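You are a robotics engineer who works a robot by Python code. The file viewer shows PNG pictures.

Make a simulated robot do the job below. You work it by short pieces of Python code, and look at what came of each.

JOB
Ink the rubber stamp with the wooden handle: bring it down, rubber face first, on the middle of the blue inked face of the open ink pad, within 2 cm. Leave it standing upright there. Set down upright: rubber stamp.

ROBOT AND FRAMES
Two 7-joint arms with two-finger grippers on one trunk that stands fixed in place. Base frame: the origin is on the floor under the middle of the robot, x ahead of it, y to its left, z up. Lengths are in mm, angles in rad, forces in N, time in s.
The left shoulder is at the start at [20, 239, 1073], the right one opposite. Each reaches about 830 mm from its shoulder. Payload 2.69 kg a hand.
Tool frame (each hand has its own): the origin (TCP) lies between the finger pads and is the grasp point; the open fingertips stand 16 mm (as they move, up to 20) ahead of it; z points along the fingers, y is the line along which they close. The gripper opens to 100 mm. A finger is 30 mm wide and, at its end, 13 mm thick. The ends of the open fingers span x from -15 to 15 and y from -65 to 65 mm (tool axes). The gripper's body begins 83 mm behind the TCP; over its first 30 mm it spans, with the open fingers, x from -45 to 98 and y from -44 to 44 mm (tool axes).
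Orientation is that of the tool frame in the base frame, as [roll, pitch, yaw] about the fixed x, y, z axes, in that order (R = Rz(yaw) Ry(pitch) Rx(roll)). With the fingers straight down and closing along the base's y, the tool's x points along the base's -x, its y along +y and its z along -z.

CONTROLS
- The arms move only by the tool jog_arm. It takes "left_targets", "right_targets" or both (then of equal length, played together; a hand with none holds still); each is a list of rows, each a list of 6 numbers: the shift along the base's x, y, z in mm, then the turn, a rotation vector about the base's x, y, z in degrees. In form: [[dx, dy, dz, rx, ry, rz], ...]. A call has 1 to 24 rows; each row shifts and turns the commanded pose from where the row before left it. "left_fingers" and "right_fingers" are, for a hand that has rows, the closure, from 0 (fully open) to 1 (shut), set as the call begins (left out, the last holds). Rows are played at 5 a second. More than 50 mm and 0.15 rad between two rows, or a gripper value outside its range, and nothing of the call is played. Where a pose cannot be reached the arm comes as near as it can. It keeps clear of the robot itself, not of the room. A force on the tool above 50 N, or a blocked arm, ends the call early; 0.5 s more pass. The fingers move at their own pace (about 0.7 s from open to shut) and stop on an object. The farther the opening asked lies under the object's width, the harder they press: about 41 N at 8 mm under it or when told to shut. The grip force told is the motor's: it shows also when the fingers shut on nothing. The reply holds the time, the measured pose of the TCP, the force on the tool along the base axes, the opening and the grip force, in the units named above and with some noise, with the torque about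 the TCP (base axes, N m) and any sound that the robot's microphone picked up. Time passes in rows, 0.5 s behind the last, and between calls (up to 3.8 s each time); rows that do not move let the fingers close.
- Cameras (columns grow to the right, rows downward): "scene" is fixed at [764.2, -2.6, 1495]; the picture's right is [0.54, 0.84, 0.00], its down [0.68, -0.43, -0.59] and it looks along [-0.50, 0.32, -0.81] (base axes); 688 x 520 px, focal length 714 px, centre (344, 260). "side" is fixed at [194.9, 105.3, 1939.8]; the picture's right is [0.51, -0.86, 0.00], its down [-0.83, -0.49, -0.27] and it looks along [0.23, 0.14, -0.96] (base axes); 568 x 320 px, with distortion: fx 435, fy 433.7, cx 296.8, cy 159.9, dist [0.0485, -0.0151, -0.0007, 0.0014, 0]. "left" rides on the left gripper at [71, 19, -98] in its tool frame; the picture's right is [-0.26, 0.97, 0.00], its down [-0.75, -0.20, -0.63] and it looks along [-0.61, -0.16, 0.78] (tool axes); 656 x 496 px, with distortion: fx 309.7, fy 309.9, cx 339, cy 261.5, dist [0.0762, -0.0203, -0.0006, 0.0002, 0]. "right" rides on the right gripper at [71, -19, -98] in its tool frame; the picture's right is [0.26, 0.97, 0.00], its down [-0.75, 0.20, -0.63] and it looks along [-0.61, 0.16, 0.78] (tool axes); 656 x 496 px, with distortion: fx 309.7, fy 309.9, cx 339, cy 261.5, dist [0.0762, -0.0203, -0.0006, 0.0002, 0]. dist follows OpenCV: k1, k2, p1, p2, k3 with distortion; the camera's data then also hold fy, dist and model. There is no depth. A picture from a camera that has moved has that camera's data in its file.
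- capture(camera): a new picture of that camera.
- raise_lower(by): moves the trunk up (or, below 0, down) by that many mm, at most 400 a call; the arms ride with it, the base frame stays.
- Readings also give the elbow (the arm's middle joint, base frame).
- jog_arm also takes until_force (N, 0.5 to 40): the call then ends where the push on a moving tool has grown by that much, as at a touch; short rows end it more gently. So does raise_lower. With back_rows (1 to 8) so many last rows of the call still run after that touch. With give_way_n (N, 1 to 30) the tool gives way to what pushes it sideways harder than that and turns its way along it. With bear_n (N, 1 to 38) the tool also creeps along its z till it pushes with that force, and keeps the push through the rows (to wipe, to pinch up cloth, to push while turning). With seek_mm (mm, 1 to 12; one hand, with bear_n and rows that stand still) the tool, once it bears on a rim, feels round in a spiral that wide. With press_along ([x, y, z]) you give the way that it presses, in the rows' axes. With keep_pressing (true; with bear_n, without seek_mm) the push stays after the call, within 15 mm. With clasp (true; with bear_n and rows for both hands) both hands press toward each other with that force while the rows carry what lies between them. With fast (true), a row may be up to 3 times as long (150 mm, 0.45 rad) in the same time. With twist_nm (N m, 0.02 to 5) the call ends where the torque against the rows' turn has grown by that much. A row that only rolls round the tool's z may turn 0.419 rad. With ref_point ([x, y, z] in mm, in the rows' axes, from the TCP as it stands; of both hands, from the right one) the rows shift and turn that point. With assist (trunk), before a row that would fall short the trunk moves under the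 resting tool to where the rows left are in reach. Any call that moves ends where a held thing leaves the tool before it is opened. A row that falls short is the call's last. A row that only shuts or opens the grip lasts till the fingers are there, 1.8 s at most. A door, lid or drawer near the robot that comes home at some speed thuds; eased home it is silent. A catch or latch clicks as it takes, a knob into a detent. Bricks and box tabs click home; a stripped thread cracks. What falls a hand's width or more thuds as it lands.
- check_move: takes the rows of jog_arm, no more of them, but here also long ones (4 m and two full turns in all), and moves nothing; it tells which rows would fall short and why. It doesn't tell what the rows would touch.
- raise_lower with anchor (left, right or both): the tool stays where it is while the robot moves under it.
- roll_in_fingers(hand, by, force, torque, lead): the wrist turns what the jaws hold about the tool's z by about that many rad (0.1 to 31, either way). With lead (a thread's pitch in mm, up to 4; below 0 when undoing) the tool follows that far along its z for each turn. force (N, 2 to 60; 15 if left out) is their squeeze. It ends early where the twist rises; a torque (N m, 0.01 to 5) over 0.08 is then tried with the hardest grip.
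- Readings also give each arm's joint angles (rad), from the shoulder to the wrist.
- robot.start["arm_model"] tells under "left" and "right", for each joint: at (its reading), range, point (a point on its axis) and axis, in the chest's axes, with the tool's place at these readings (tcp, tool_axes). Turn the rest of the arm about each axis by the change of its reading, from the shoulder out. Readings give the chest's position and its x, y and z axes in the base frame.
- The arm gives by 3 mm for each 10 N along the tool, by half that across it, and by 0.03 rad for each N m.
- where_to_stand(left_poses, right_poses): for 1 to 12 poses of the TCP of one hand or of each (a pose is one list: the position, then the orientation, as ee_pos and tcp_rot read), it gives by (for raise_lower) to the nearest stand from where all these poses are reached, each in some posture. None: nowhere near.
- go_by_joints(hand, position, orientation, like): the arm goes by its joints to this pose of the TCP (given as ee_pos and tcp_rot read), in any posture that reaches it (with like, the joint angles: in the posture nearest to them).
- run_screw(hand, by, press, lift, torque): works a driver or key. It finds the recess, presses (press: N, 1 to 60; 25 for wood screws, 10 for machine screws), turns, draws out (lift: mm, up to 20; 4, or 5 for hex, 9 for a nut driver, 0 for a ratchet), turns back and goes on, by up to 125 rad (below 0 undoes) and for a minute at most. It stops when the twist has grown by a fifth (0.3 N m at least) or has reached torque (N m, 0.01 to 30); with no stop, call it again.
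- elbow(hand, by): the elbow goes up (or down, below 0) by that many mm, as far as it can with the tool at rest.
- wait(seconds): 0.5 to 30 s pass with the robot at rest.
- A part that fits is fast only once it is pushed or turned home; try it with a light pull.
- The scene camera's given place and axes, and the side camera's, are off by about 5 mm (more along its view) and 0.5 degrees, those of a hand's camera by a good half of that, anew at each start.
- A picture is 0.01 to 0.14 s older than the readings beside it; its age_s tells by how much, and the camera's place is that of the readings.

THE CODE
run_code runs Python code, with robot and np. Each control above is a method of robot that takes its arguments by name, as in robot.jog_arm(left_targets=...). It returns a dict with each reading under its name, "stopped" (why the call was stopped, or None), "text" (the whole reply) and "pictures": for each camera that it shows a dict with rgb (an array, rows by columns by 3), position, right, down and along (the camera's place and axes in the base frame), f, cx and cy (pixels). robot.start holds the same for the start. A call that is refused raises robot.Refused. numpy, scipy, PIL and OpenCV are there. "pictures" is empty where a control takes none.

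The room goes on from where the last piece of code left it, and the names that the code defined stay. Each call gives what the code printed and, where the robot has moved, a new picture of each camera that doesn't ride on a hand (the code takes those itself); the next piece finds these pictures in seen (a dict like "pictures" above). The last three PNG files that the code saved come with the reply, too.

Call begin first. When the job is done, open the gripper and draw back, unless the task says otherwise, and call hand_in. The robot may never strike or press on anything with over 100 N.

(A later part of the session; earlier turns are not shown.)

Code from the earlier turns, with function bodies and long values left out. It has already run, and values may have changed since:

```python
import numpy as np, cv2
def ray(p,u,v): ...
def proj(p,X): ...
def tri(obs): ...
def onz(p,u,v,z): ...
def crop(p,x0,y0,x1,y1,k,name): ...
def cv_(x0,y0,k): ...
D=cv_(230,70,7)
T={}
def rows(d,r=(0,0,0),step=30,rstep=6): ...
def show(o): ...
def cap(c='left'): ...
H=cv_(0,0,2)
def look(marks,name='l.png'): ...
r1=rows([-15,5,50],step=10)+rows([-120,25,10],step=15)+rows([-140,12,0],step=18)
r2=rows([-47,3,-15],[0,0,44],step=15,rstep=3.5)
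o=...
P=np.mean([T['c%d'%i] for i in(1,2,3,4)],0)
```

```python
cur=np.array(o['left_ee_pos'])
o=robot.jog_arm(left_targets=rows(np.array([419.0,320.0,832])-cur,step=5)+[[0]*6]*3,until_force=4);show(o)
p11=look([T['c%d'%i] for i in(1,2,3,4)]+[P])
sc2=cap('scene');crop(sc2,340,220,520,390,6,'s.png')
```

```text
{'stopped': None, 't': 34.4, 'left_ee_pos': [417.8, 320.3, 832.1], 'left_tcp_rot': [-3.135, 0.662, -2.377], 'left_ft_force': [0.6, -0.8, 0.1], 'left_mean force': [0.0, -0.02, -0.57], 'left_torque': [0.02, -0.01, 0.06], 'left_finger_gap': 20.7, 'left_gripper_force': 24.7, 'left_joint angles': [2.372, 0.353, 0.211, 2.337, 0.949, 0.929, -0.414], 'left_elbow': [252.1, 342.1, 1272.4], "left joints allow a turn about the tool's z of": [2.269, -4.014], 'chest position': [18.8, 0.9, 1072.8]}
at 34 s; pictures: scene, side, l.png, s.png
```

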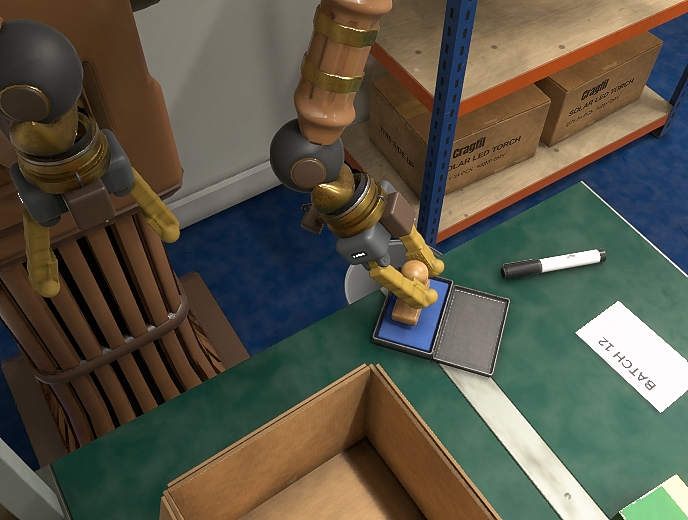

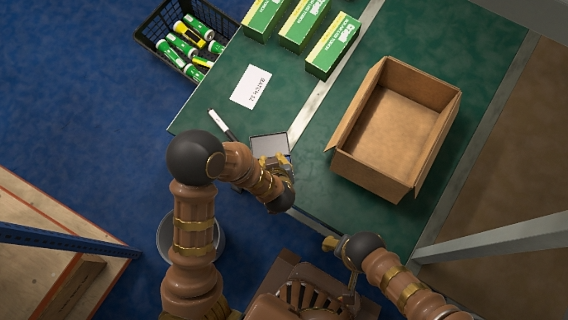

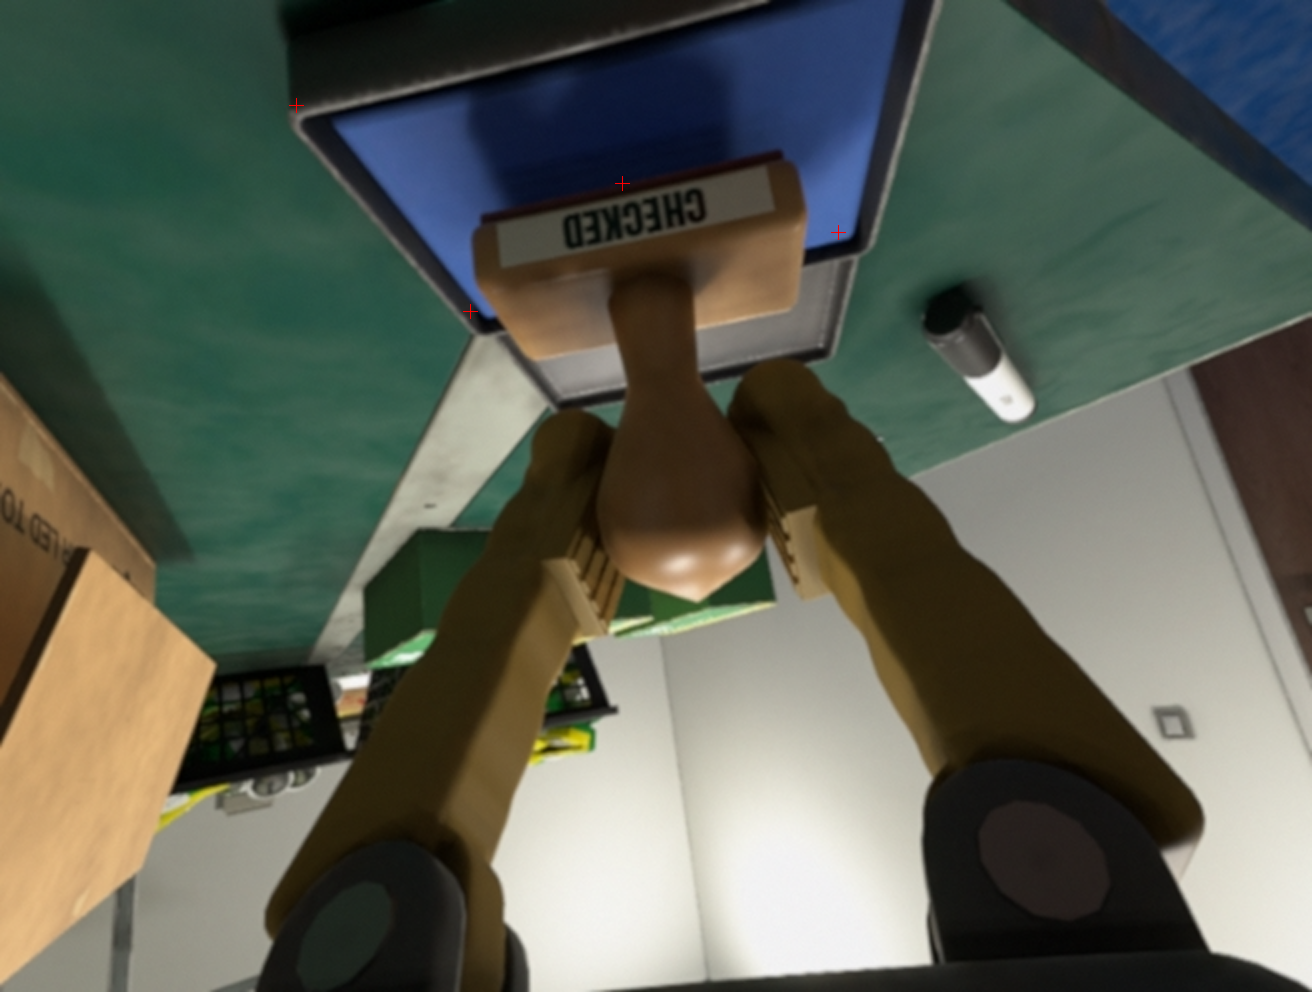

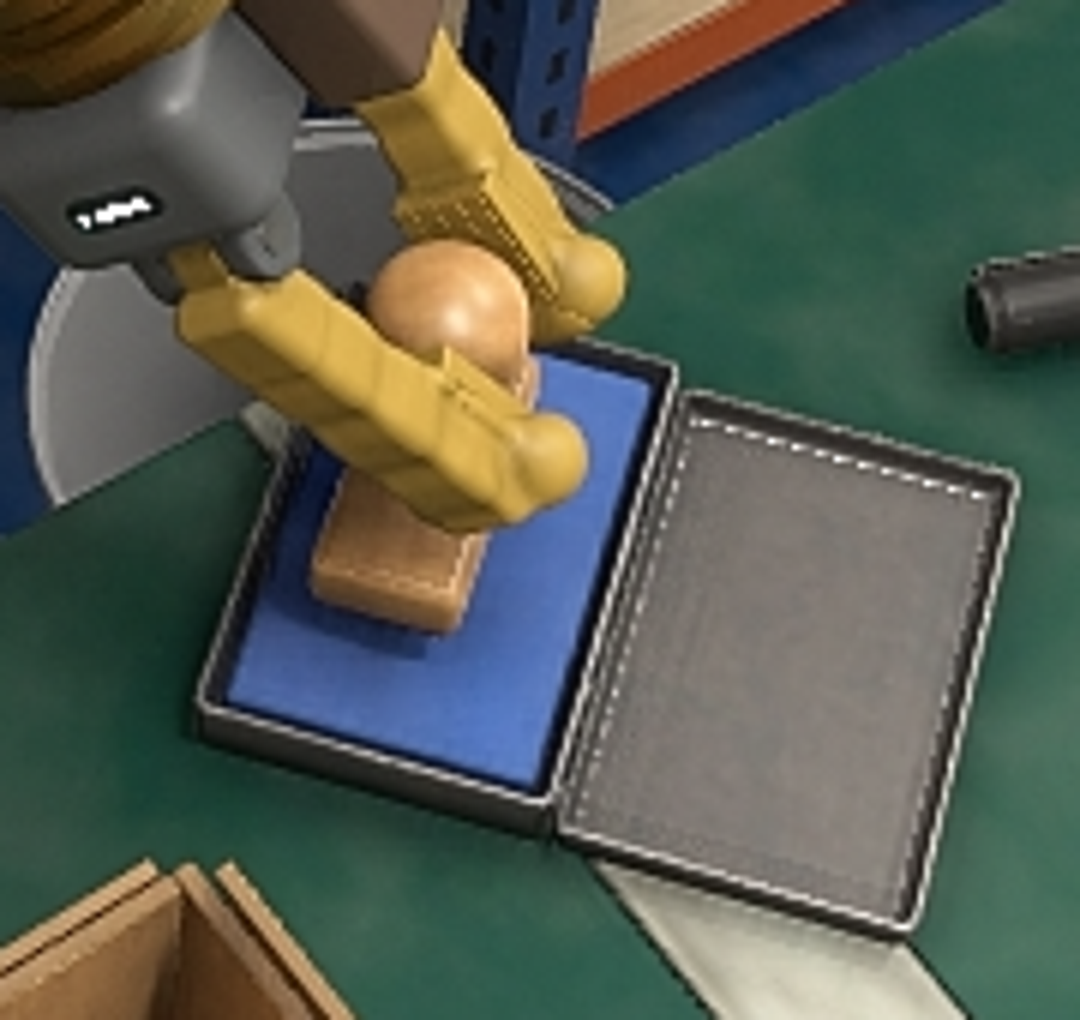

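```python
a,b,c=[onz(p11,*H(*q),759.5) for q in [(335,122),(488,319),(857,237)]]
print(a,b,c,'centre',(a+c)/2, np.linalg.norm(a-b),np.linalg.norm(b-c))
e1,e2=[onz(p11,*H(*q),770) for q in [(482,216),(781,151)]]
d=(e2-e1)/np.linalg.norm(e2-e1);n=np.array([d[1],-d[0],0])
print(e1,e2,np.linalg.norm(e2-e1),np.degrees(np.arctan2(d[1],d[0])),'stamp centre',(e1+e2)/2+13*n)
S2=cv_(340,220,6)
print('knob',onz(sc2,*S2(449,320),833.5))
for q in [(312,562),(455,592)]:print(onz(sc2,*S2(*q),786))
for q in [(226,700),(535,790),(653,380)]:print(onz(sc2,*S2(*q),759.5))
```

```text
[427.17491812 265.41728763 759.5       ] [476.72145932 305.06070098 759.5       ] [412.07824873 384.6556609  759.5       ] centre [419.62658342 325.03647426 759.5       ] 63.45439281041752 102.53829684771516
[427.71091117 289.94147906 770.        ] [391.15810775 337.10939124 770.        ] 59.6734394658528 127.77391714525388 stamp centre [419.71015075 321.48854988 770.        ]
knob [414.19488399 315.59882654 833.5       ]
[421.42744554 282.19134165 786.        ]
[441.92690738 301.61234473 786.        ]
[425.77239676 260.25131437 759.5       ]
[474.78973729 299.60815566 759.5       ]
[410.24015827 377.96727911 759.5       ]
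at 34 s; pictures: none, as the robot has not moved
```

```python
o=robot.jog_arm(left_targets=[[1.25,1.6,0,0,0,0]]*2+[[0]*6]*2);show(o)
o=robot.jog_arm(left_targets=[[0,0,-1,0,0,0]]*20,until_force=4);print(o['text'])
w=robot.wait(seconds=1);show(w)
p12=look([])
sc3=cap('scene');crop(sc3,340,220,520,390,6,'s.png')
```

```text
{'stopped': None, 't': 35.5, 'left_ee_pos': [421.7, 323.5, 831.7], 'left_tcp_rot': [-3.136, 0.661, -2.379], 'left_ft_force': [-0.3, 0.4, -1.9], 'left_mean force': [0.09, 0.12, -0.02], 'left_torque': [0.03, -0.02, -0.04], 'left_finger_gap': 20.7, 'left_gripper_force': 24.8, 'left_joint angles': [2.372, 0.358, 0.202, 2.325, 0.944, 0.918, -0.424], 'left_elbow': [253.4, 345.1, 1270.4], "left joints allow a turn about the tool's z of": [2.269, -4.014], 'chest position': [18.8, 0.9, 1072.8]}
t: 39.0
left_ee_pos: [421.3, 323.0, 822.1]
left_tcp_rot: [-3.132, 0.66, -2.376]
left_ft_force: [-0.7, 0.1, -0.5]
left_torque: [-0.02, 0.02, -0.02]
left_finger_gap: 20.7
left_gripper_force: 25.1
left_joint angles: [2.334, 0.358, 0.206, 2.318, 0.915, 0.932, -0.394]
left_elbow: [259.0, 345.9, 1263.9]
right_ee_pos: [297.4, 28.2, 954.8]
right_tcp_rot: [-3.138, -0.002, 3.141]
right_ft_force: [-0.3, 0.2, 0.2]
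right_torque: [0.0, -0.03, 0.01]
right_finger_gap: 100.0
right_gripper_force: 0.0
right_joint angles: [2.698, -0.113, 0.902, 2.009, -0.41, -0.799, 1.169]
right_elbow: [170.7, -178.7, 1351.4]
left joints allow a turn about the tool's z of: [2.094, -4.014]
trunk travel left (down, up): [-300.0, 390.0]
chest position: [18.8, 0.8, 1072.7]
chest axes: [[0.9999, 0.0, -0.0172], [0.0, 1.0, 0.0], [0.0172, 0.0, 0.9999]]
stopped in row 15 (left hand): the force on the tool changed by as much as was asked; the commanded pose now lies on the row's line, as far along as the tool got
{'stopped': None, 't': 40.0, 'left_ee_pos': [421.5, 323.1, 822.3], 'left_tcp_rot': [-3.132, 0.66, -2.376], 'left_ft_force': [-0.3, -0.1, -0.6], 'left_mean force': [0.17, -0.11, -0.46], 'left_torque': [0.0, 0.0, 0.01], 'left_finger_gap': 20.7, 'left_gripper_force': 25.0, 'left_joint angles': [2.335, 0.358, 0.206, 2.316, 0.915, 0.932, -0.394], 'left_elbow': [259.0, 345.9, 1263.9], 'chest position': [18.8, 0.9, 1072.8]}
at 40 s; pictures: scene, side, l.png, s.png
```

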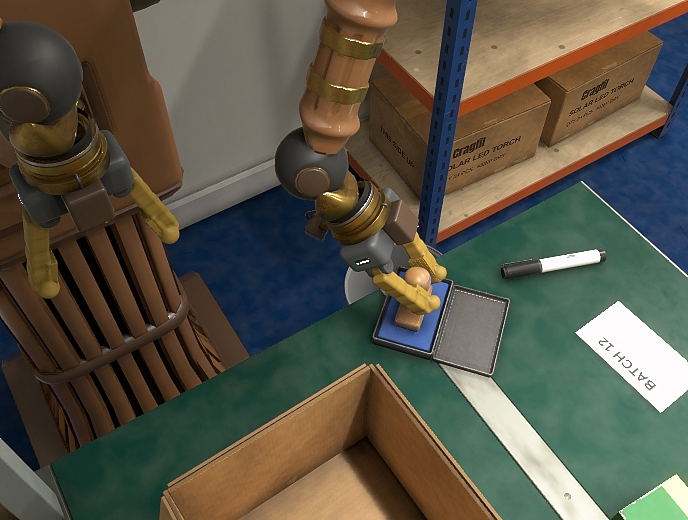

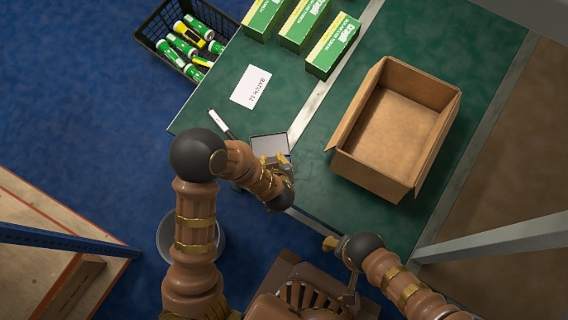

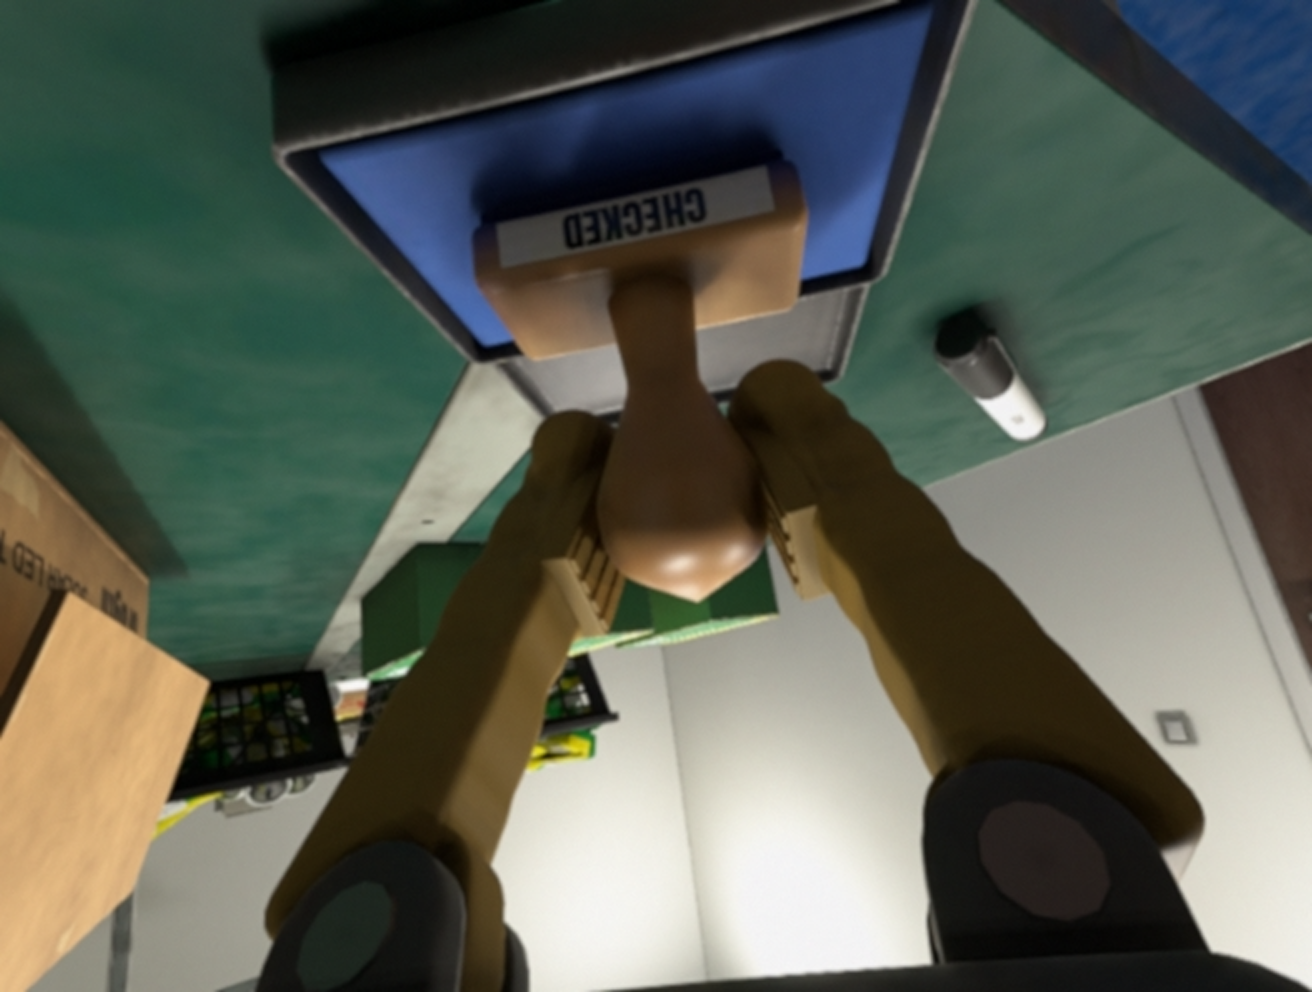

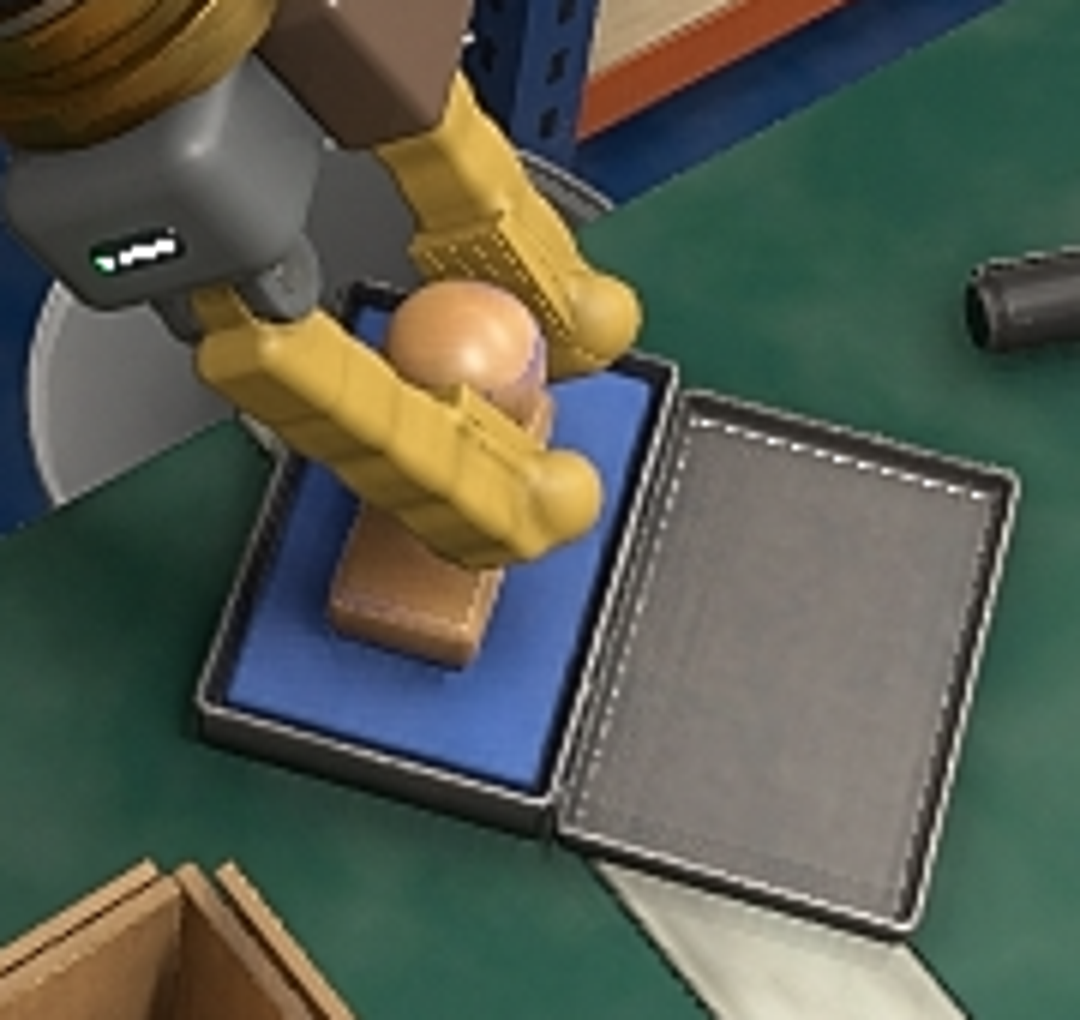

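```python
for i in range(5):
    o=robot.jog_arm(left_targets=[[0,0,-0.7,0,0,0]]+[[0]*6]*4)
    print(o['left_ee_pos'],o['left_mean force'])
    if o['left_mean force'][2]>1.5: break
```

```text
[421.5, 323.3, 821.9] [0.17, 0.16, 0.51]
[421.3, 323.1, 821.8] [0.52, 0.92, 4.39]
at 42 s; pictures: scene, side
```

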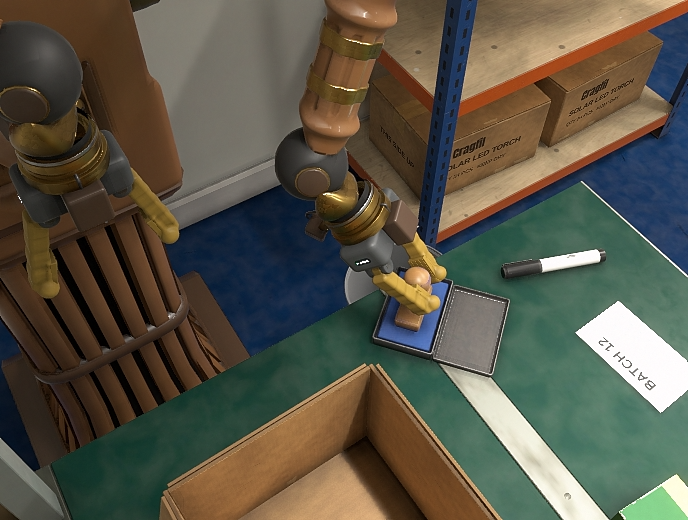

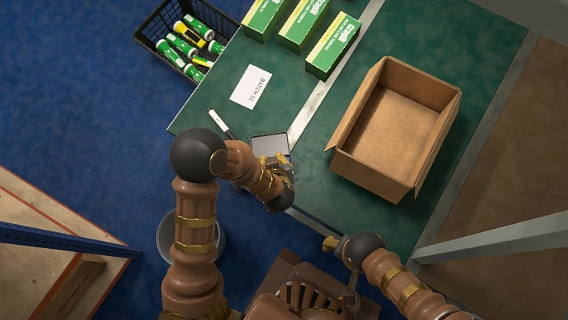

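```python
o=robot.jog_arm(left_targets=[[0,0,0.5,0,0,0]]+[[0]*6]*3);print(o['left_mean force'])
o=robot.jog_arm(left_targets=[[0]*6]*3,left_fingers=0.7)
o=robot.jog_arm(left_targets=[[0]*6]*4,left_fingers=0.25);show(o)
p13=look([])
```

```text
[-0.14, 0.6, 2.53]
{'stopped': None, 't': 45.4, 'left_ee_pos': [420.4, 322.8, 819.5], 'left_tcp_rot': [-3.138, 0.663, -2.378], 'left_ft_force': [-0.1, -0.1, -0.5], 'left_mean force': [0.22, 0.08, 0.02], 'left_torque': [-0.01, -0.01, 0.0], 'left_finger_gap': 74.5, 'left_gripper_force': 0.0, 'left_joint angles': [2.328, 0.349, 0.208, 2.313, 0.922, 0.932, -0.394], 'left_elbow': [261.6, 343.7, 1263.8], "left joints allow a turn about the tool's z of": [2.094, -4.014], 'chest position': [18.7, 0.8, 1072.8]}
at 45 s; pictures: scene, side, l.png
```

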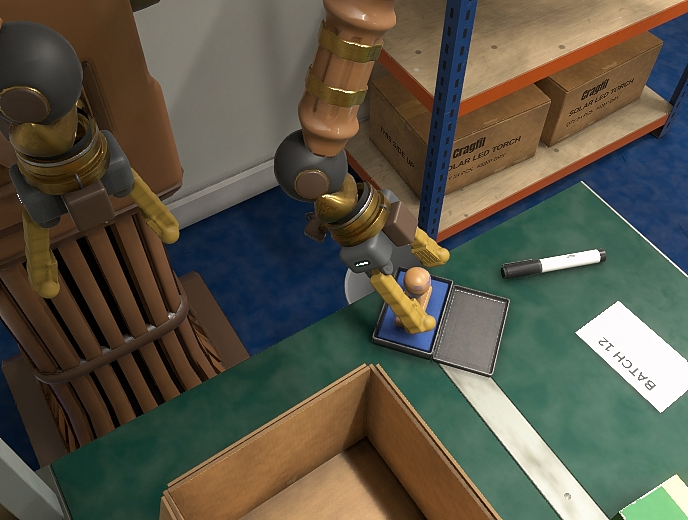

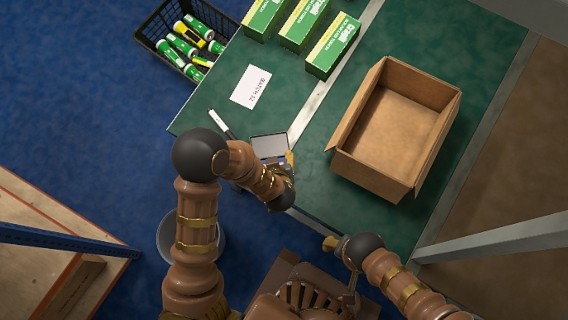

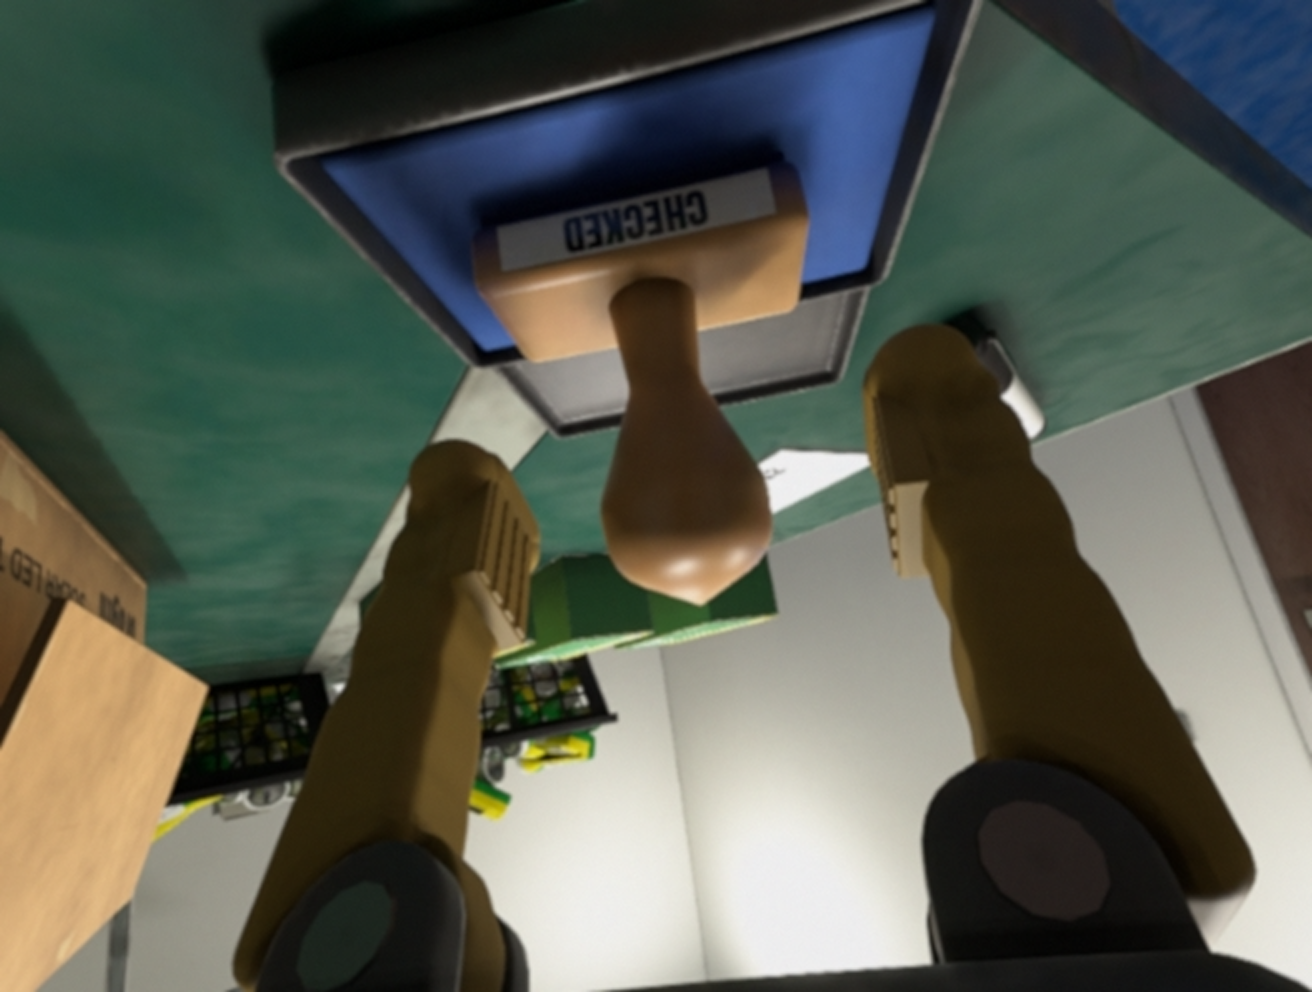

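```python
print(robot.check_move(left_targets=[[-15,-15,110,0,0,0],[0,50,50,0,0,-44],[-100,55,25,0,38,0]])['text'])
o=robot.jog_arm(left_targets=rows([-15,-15,110],step=12)+[[0]*6]);show(o)
if o['stopped'] is None:
    o=robot.jog_arm(left_targets=rows([0,50,50],[0,0,-44],rstep=5)+rows([-100,55,25],[0,38,0],rstep=4)+[[0]*6]*2,left_fingers=0);show(o)
robot.wait(seconds=2)
pf=cap();scf=cap('scene');sdf=cap('side')
crop(scf,340,220,520,390,6,'s.png');crop(sdf,230,70,370,200,7,'a.png');crop(pf,200,130,400,330,5,'l.png')
```

```text
every row is in reach
{'stopped': None, 't': 47.9, 'left_ee_pos': [405.9, 310.0, 929.7], 'left_tcp_rot': [-3.138, 0.663, -2.379], 'left_ft_force': [0.9, -0.6, 0.3], 'left_torque': [0.03, 0.0, 0.02], 'left_finger_gap': 74.5, 'left_gripper_force': 0.1, 'left_joint angles': [2.737, 0.3, 0.216, 2.412, 1.316, 0.819, -0.712], 'left_elbow': [170.8, 328.5, 1344.5], "left joints allow a turn about the tool's z of": [2.967, -4.014], 'chest position': [18.8, 0.9, 1072.8]}
{'stopped': None, 't': 53.0, 'left_ee_pos': [305.1, 411.9, 1003.4], 'left_tcp_rot': [-3.139, 0.0, 3.137], 'left_ft_force': [-0.8, 0.6, -0.5], 'left_mean force': [-0.39, 0.05, 0.35], 'left_torque': [-0.03, -0.02, 0.01], 'left_finger_gap': 99.6, 'left_gripper_force': 0.2, 'left_joint angles': [2.712, -0.267, -0.906, 2.154, -2.522, 0.998, 1.944], 'left_elbow': [170.1, 173.3, 1350.1], "left joints allow a turn about the tool's z of": [5.236, -0.698], 'chest position': [18.8, 0.8, 1072.9]}
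at 55 s; pictures: scene, side, s.png, a.png, l.png
```

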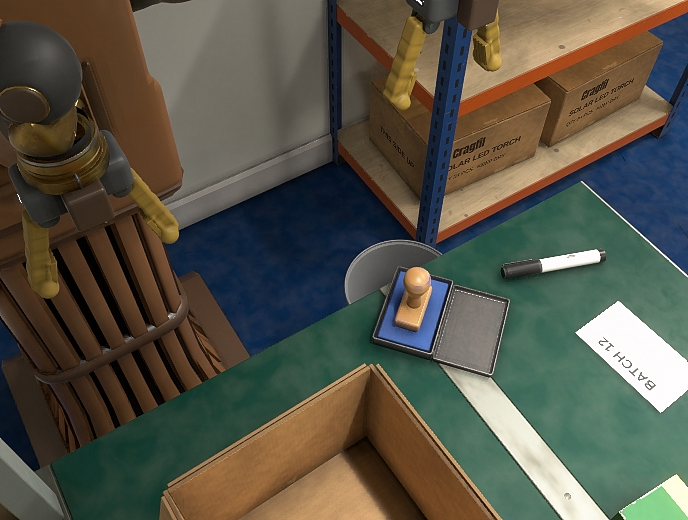

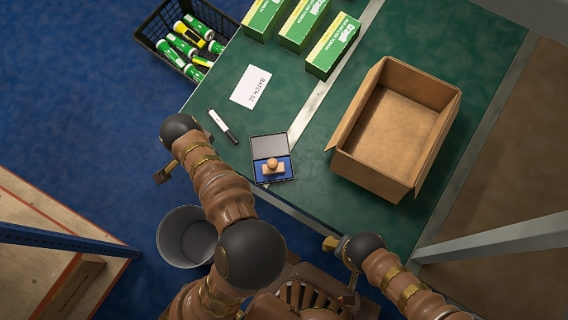

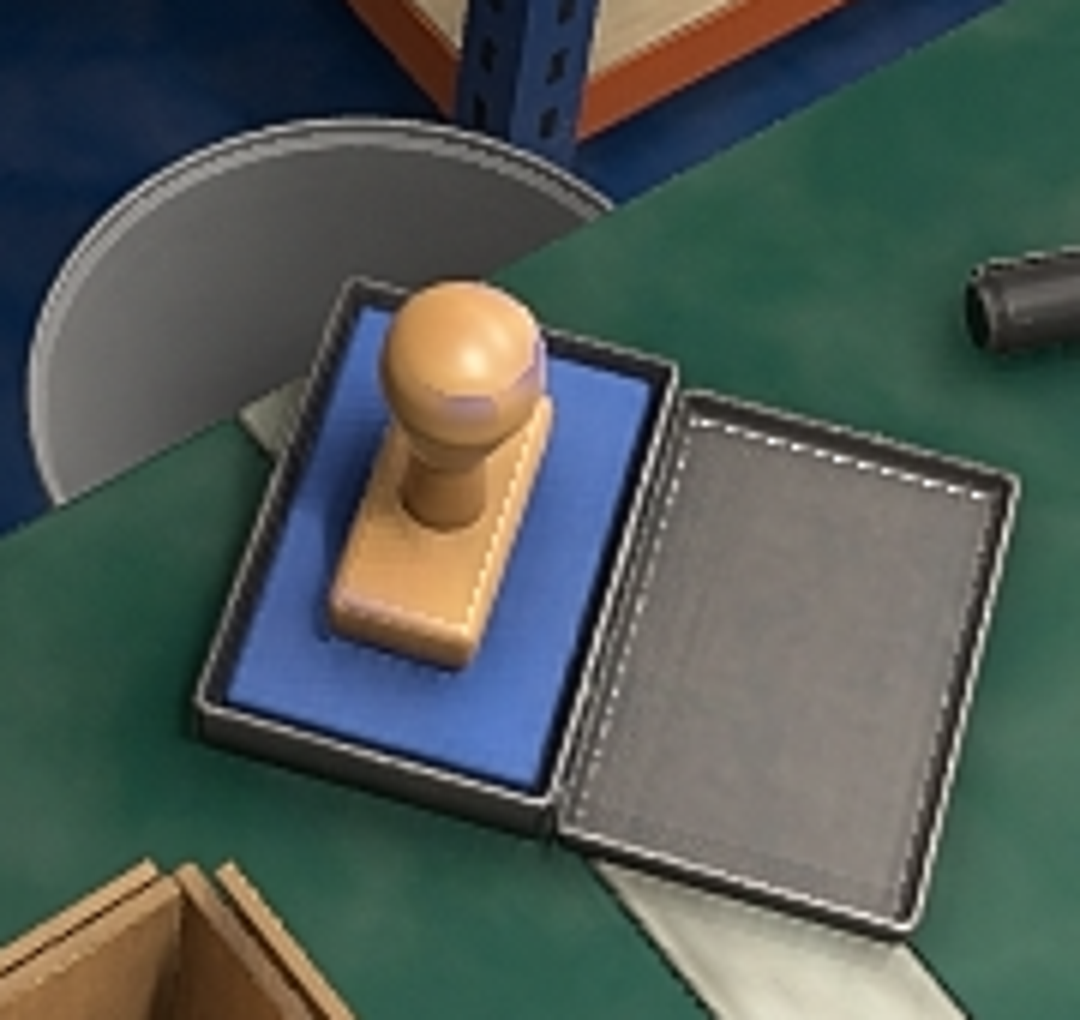

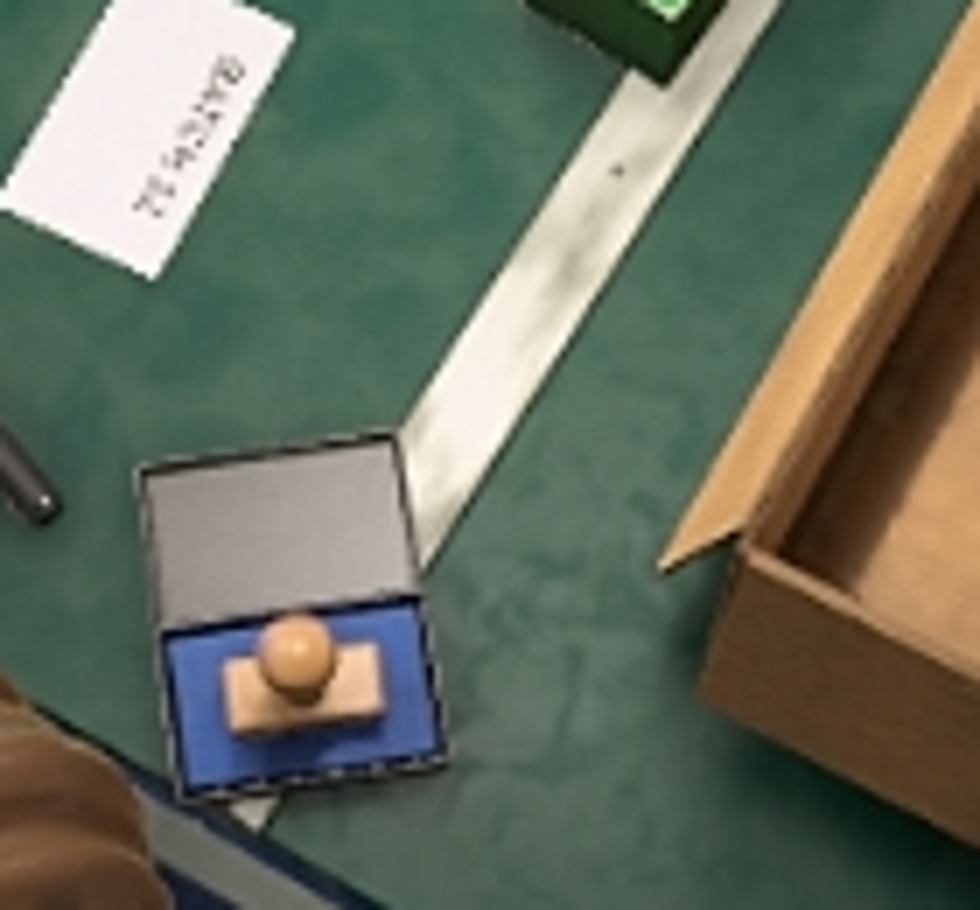

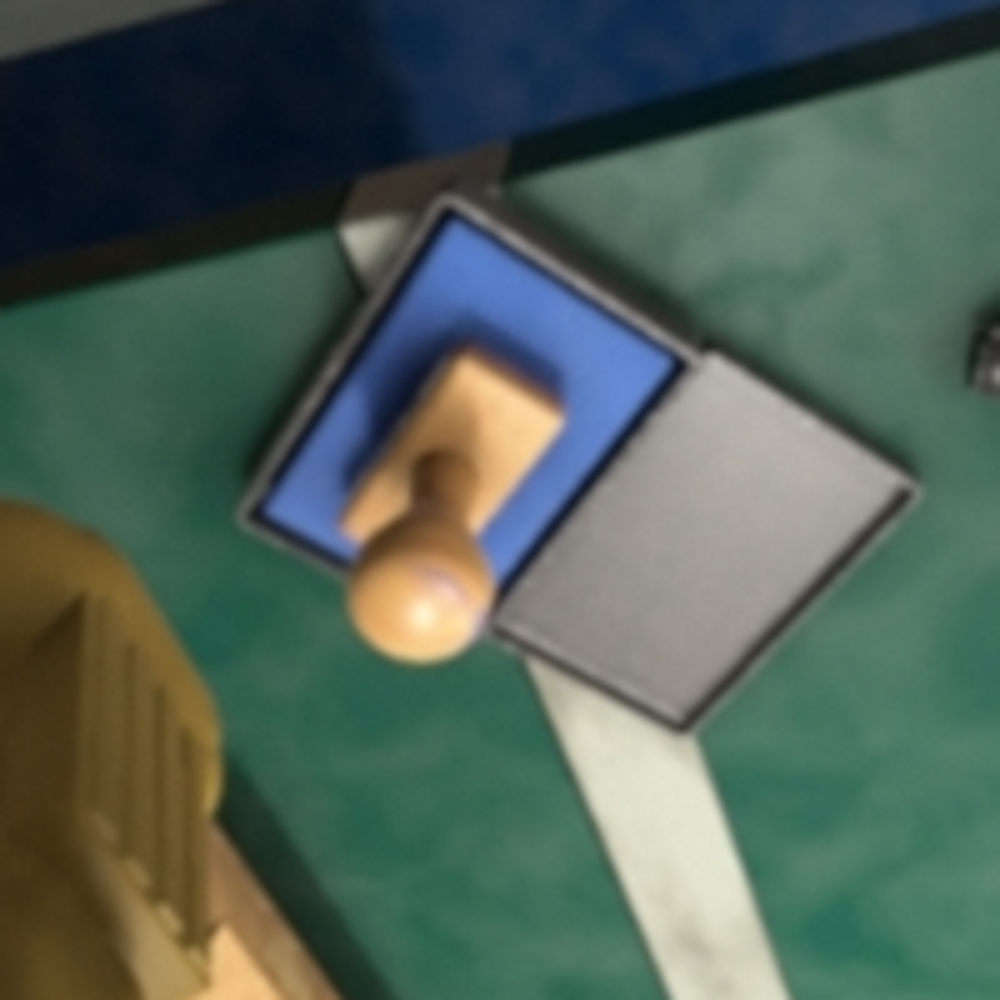

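```python
F=cv_(200,130,5)
k,e=tri([(scf,*S2(464,362)),(sdf,*D(297,652)),(pf,*F(421,595))]);print(k,e,P,np.linalg.norm((k-P)[:2]))
```

```text
[419.3 317.2 823.6] [0.8, 0.9, 0.8] [419.125 318.525 759.5  ] 1.3365066404623562
at 55 s; pictures: none, as the robot has not moved
```

Request:
hand_in()

```text
Handed in.
```

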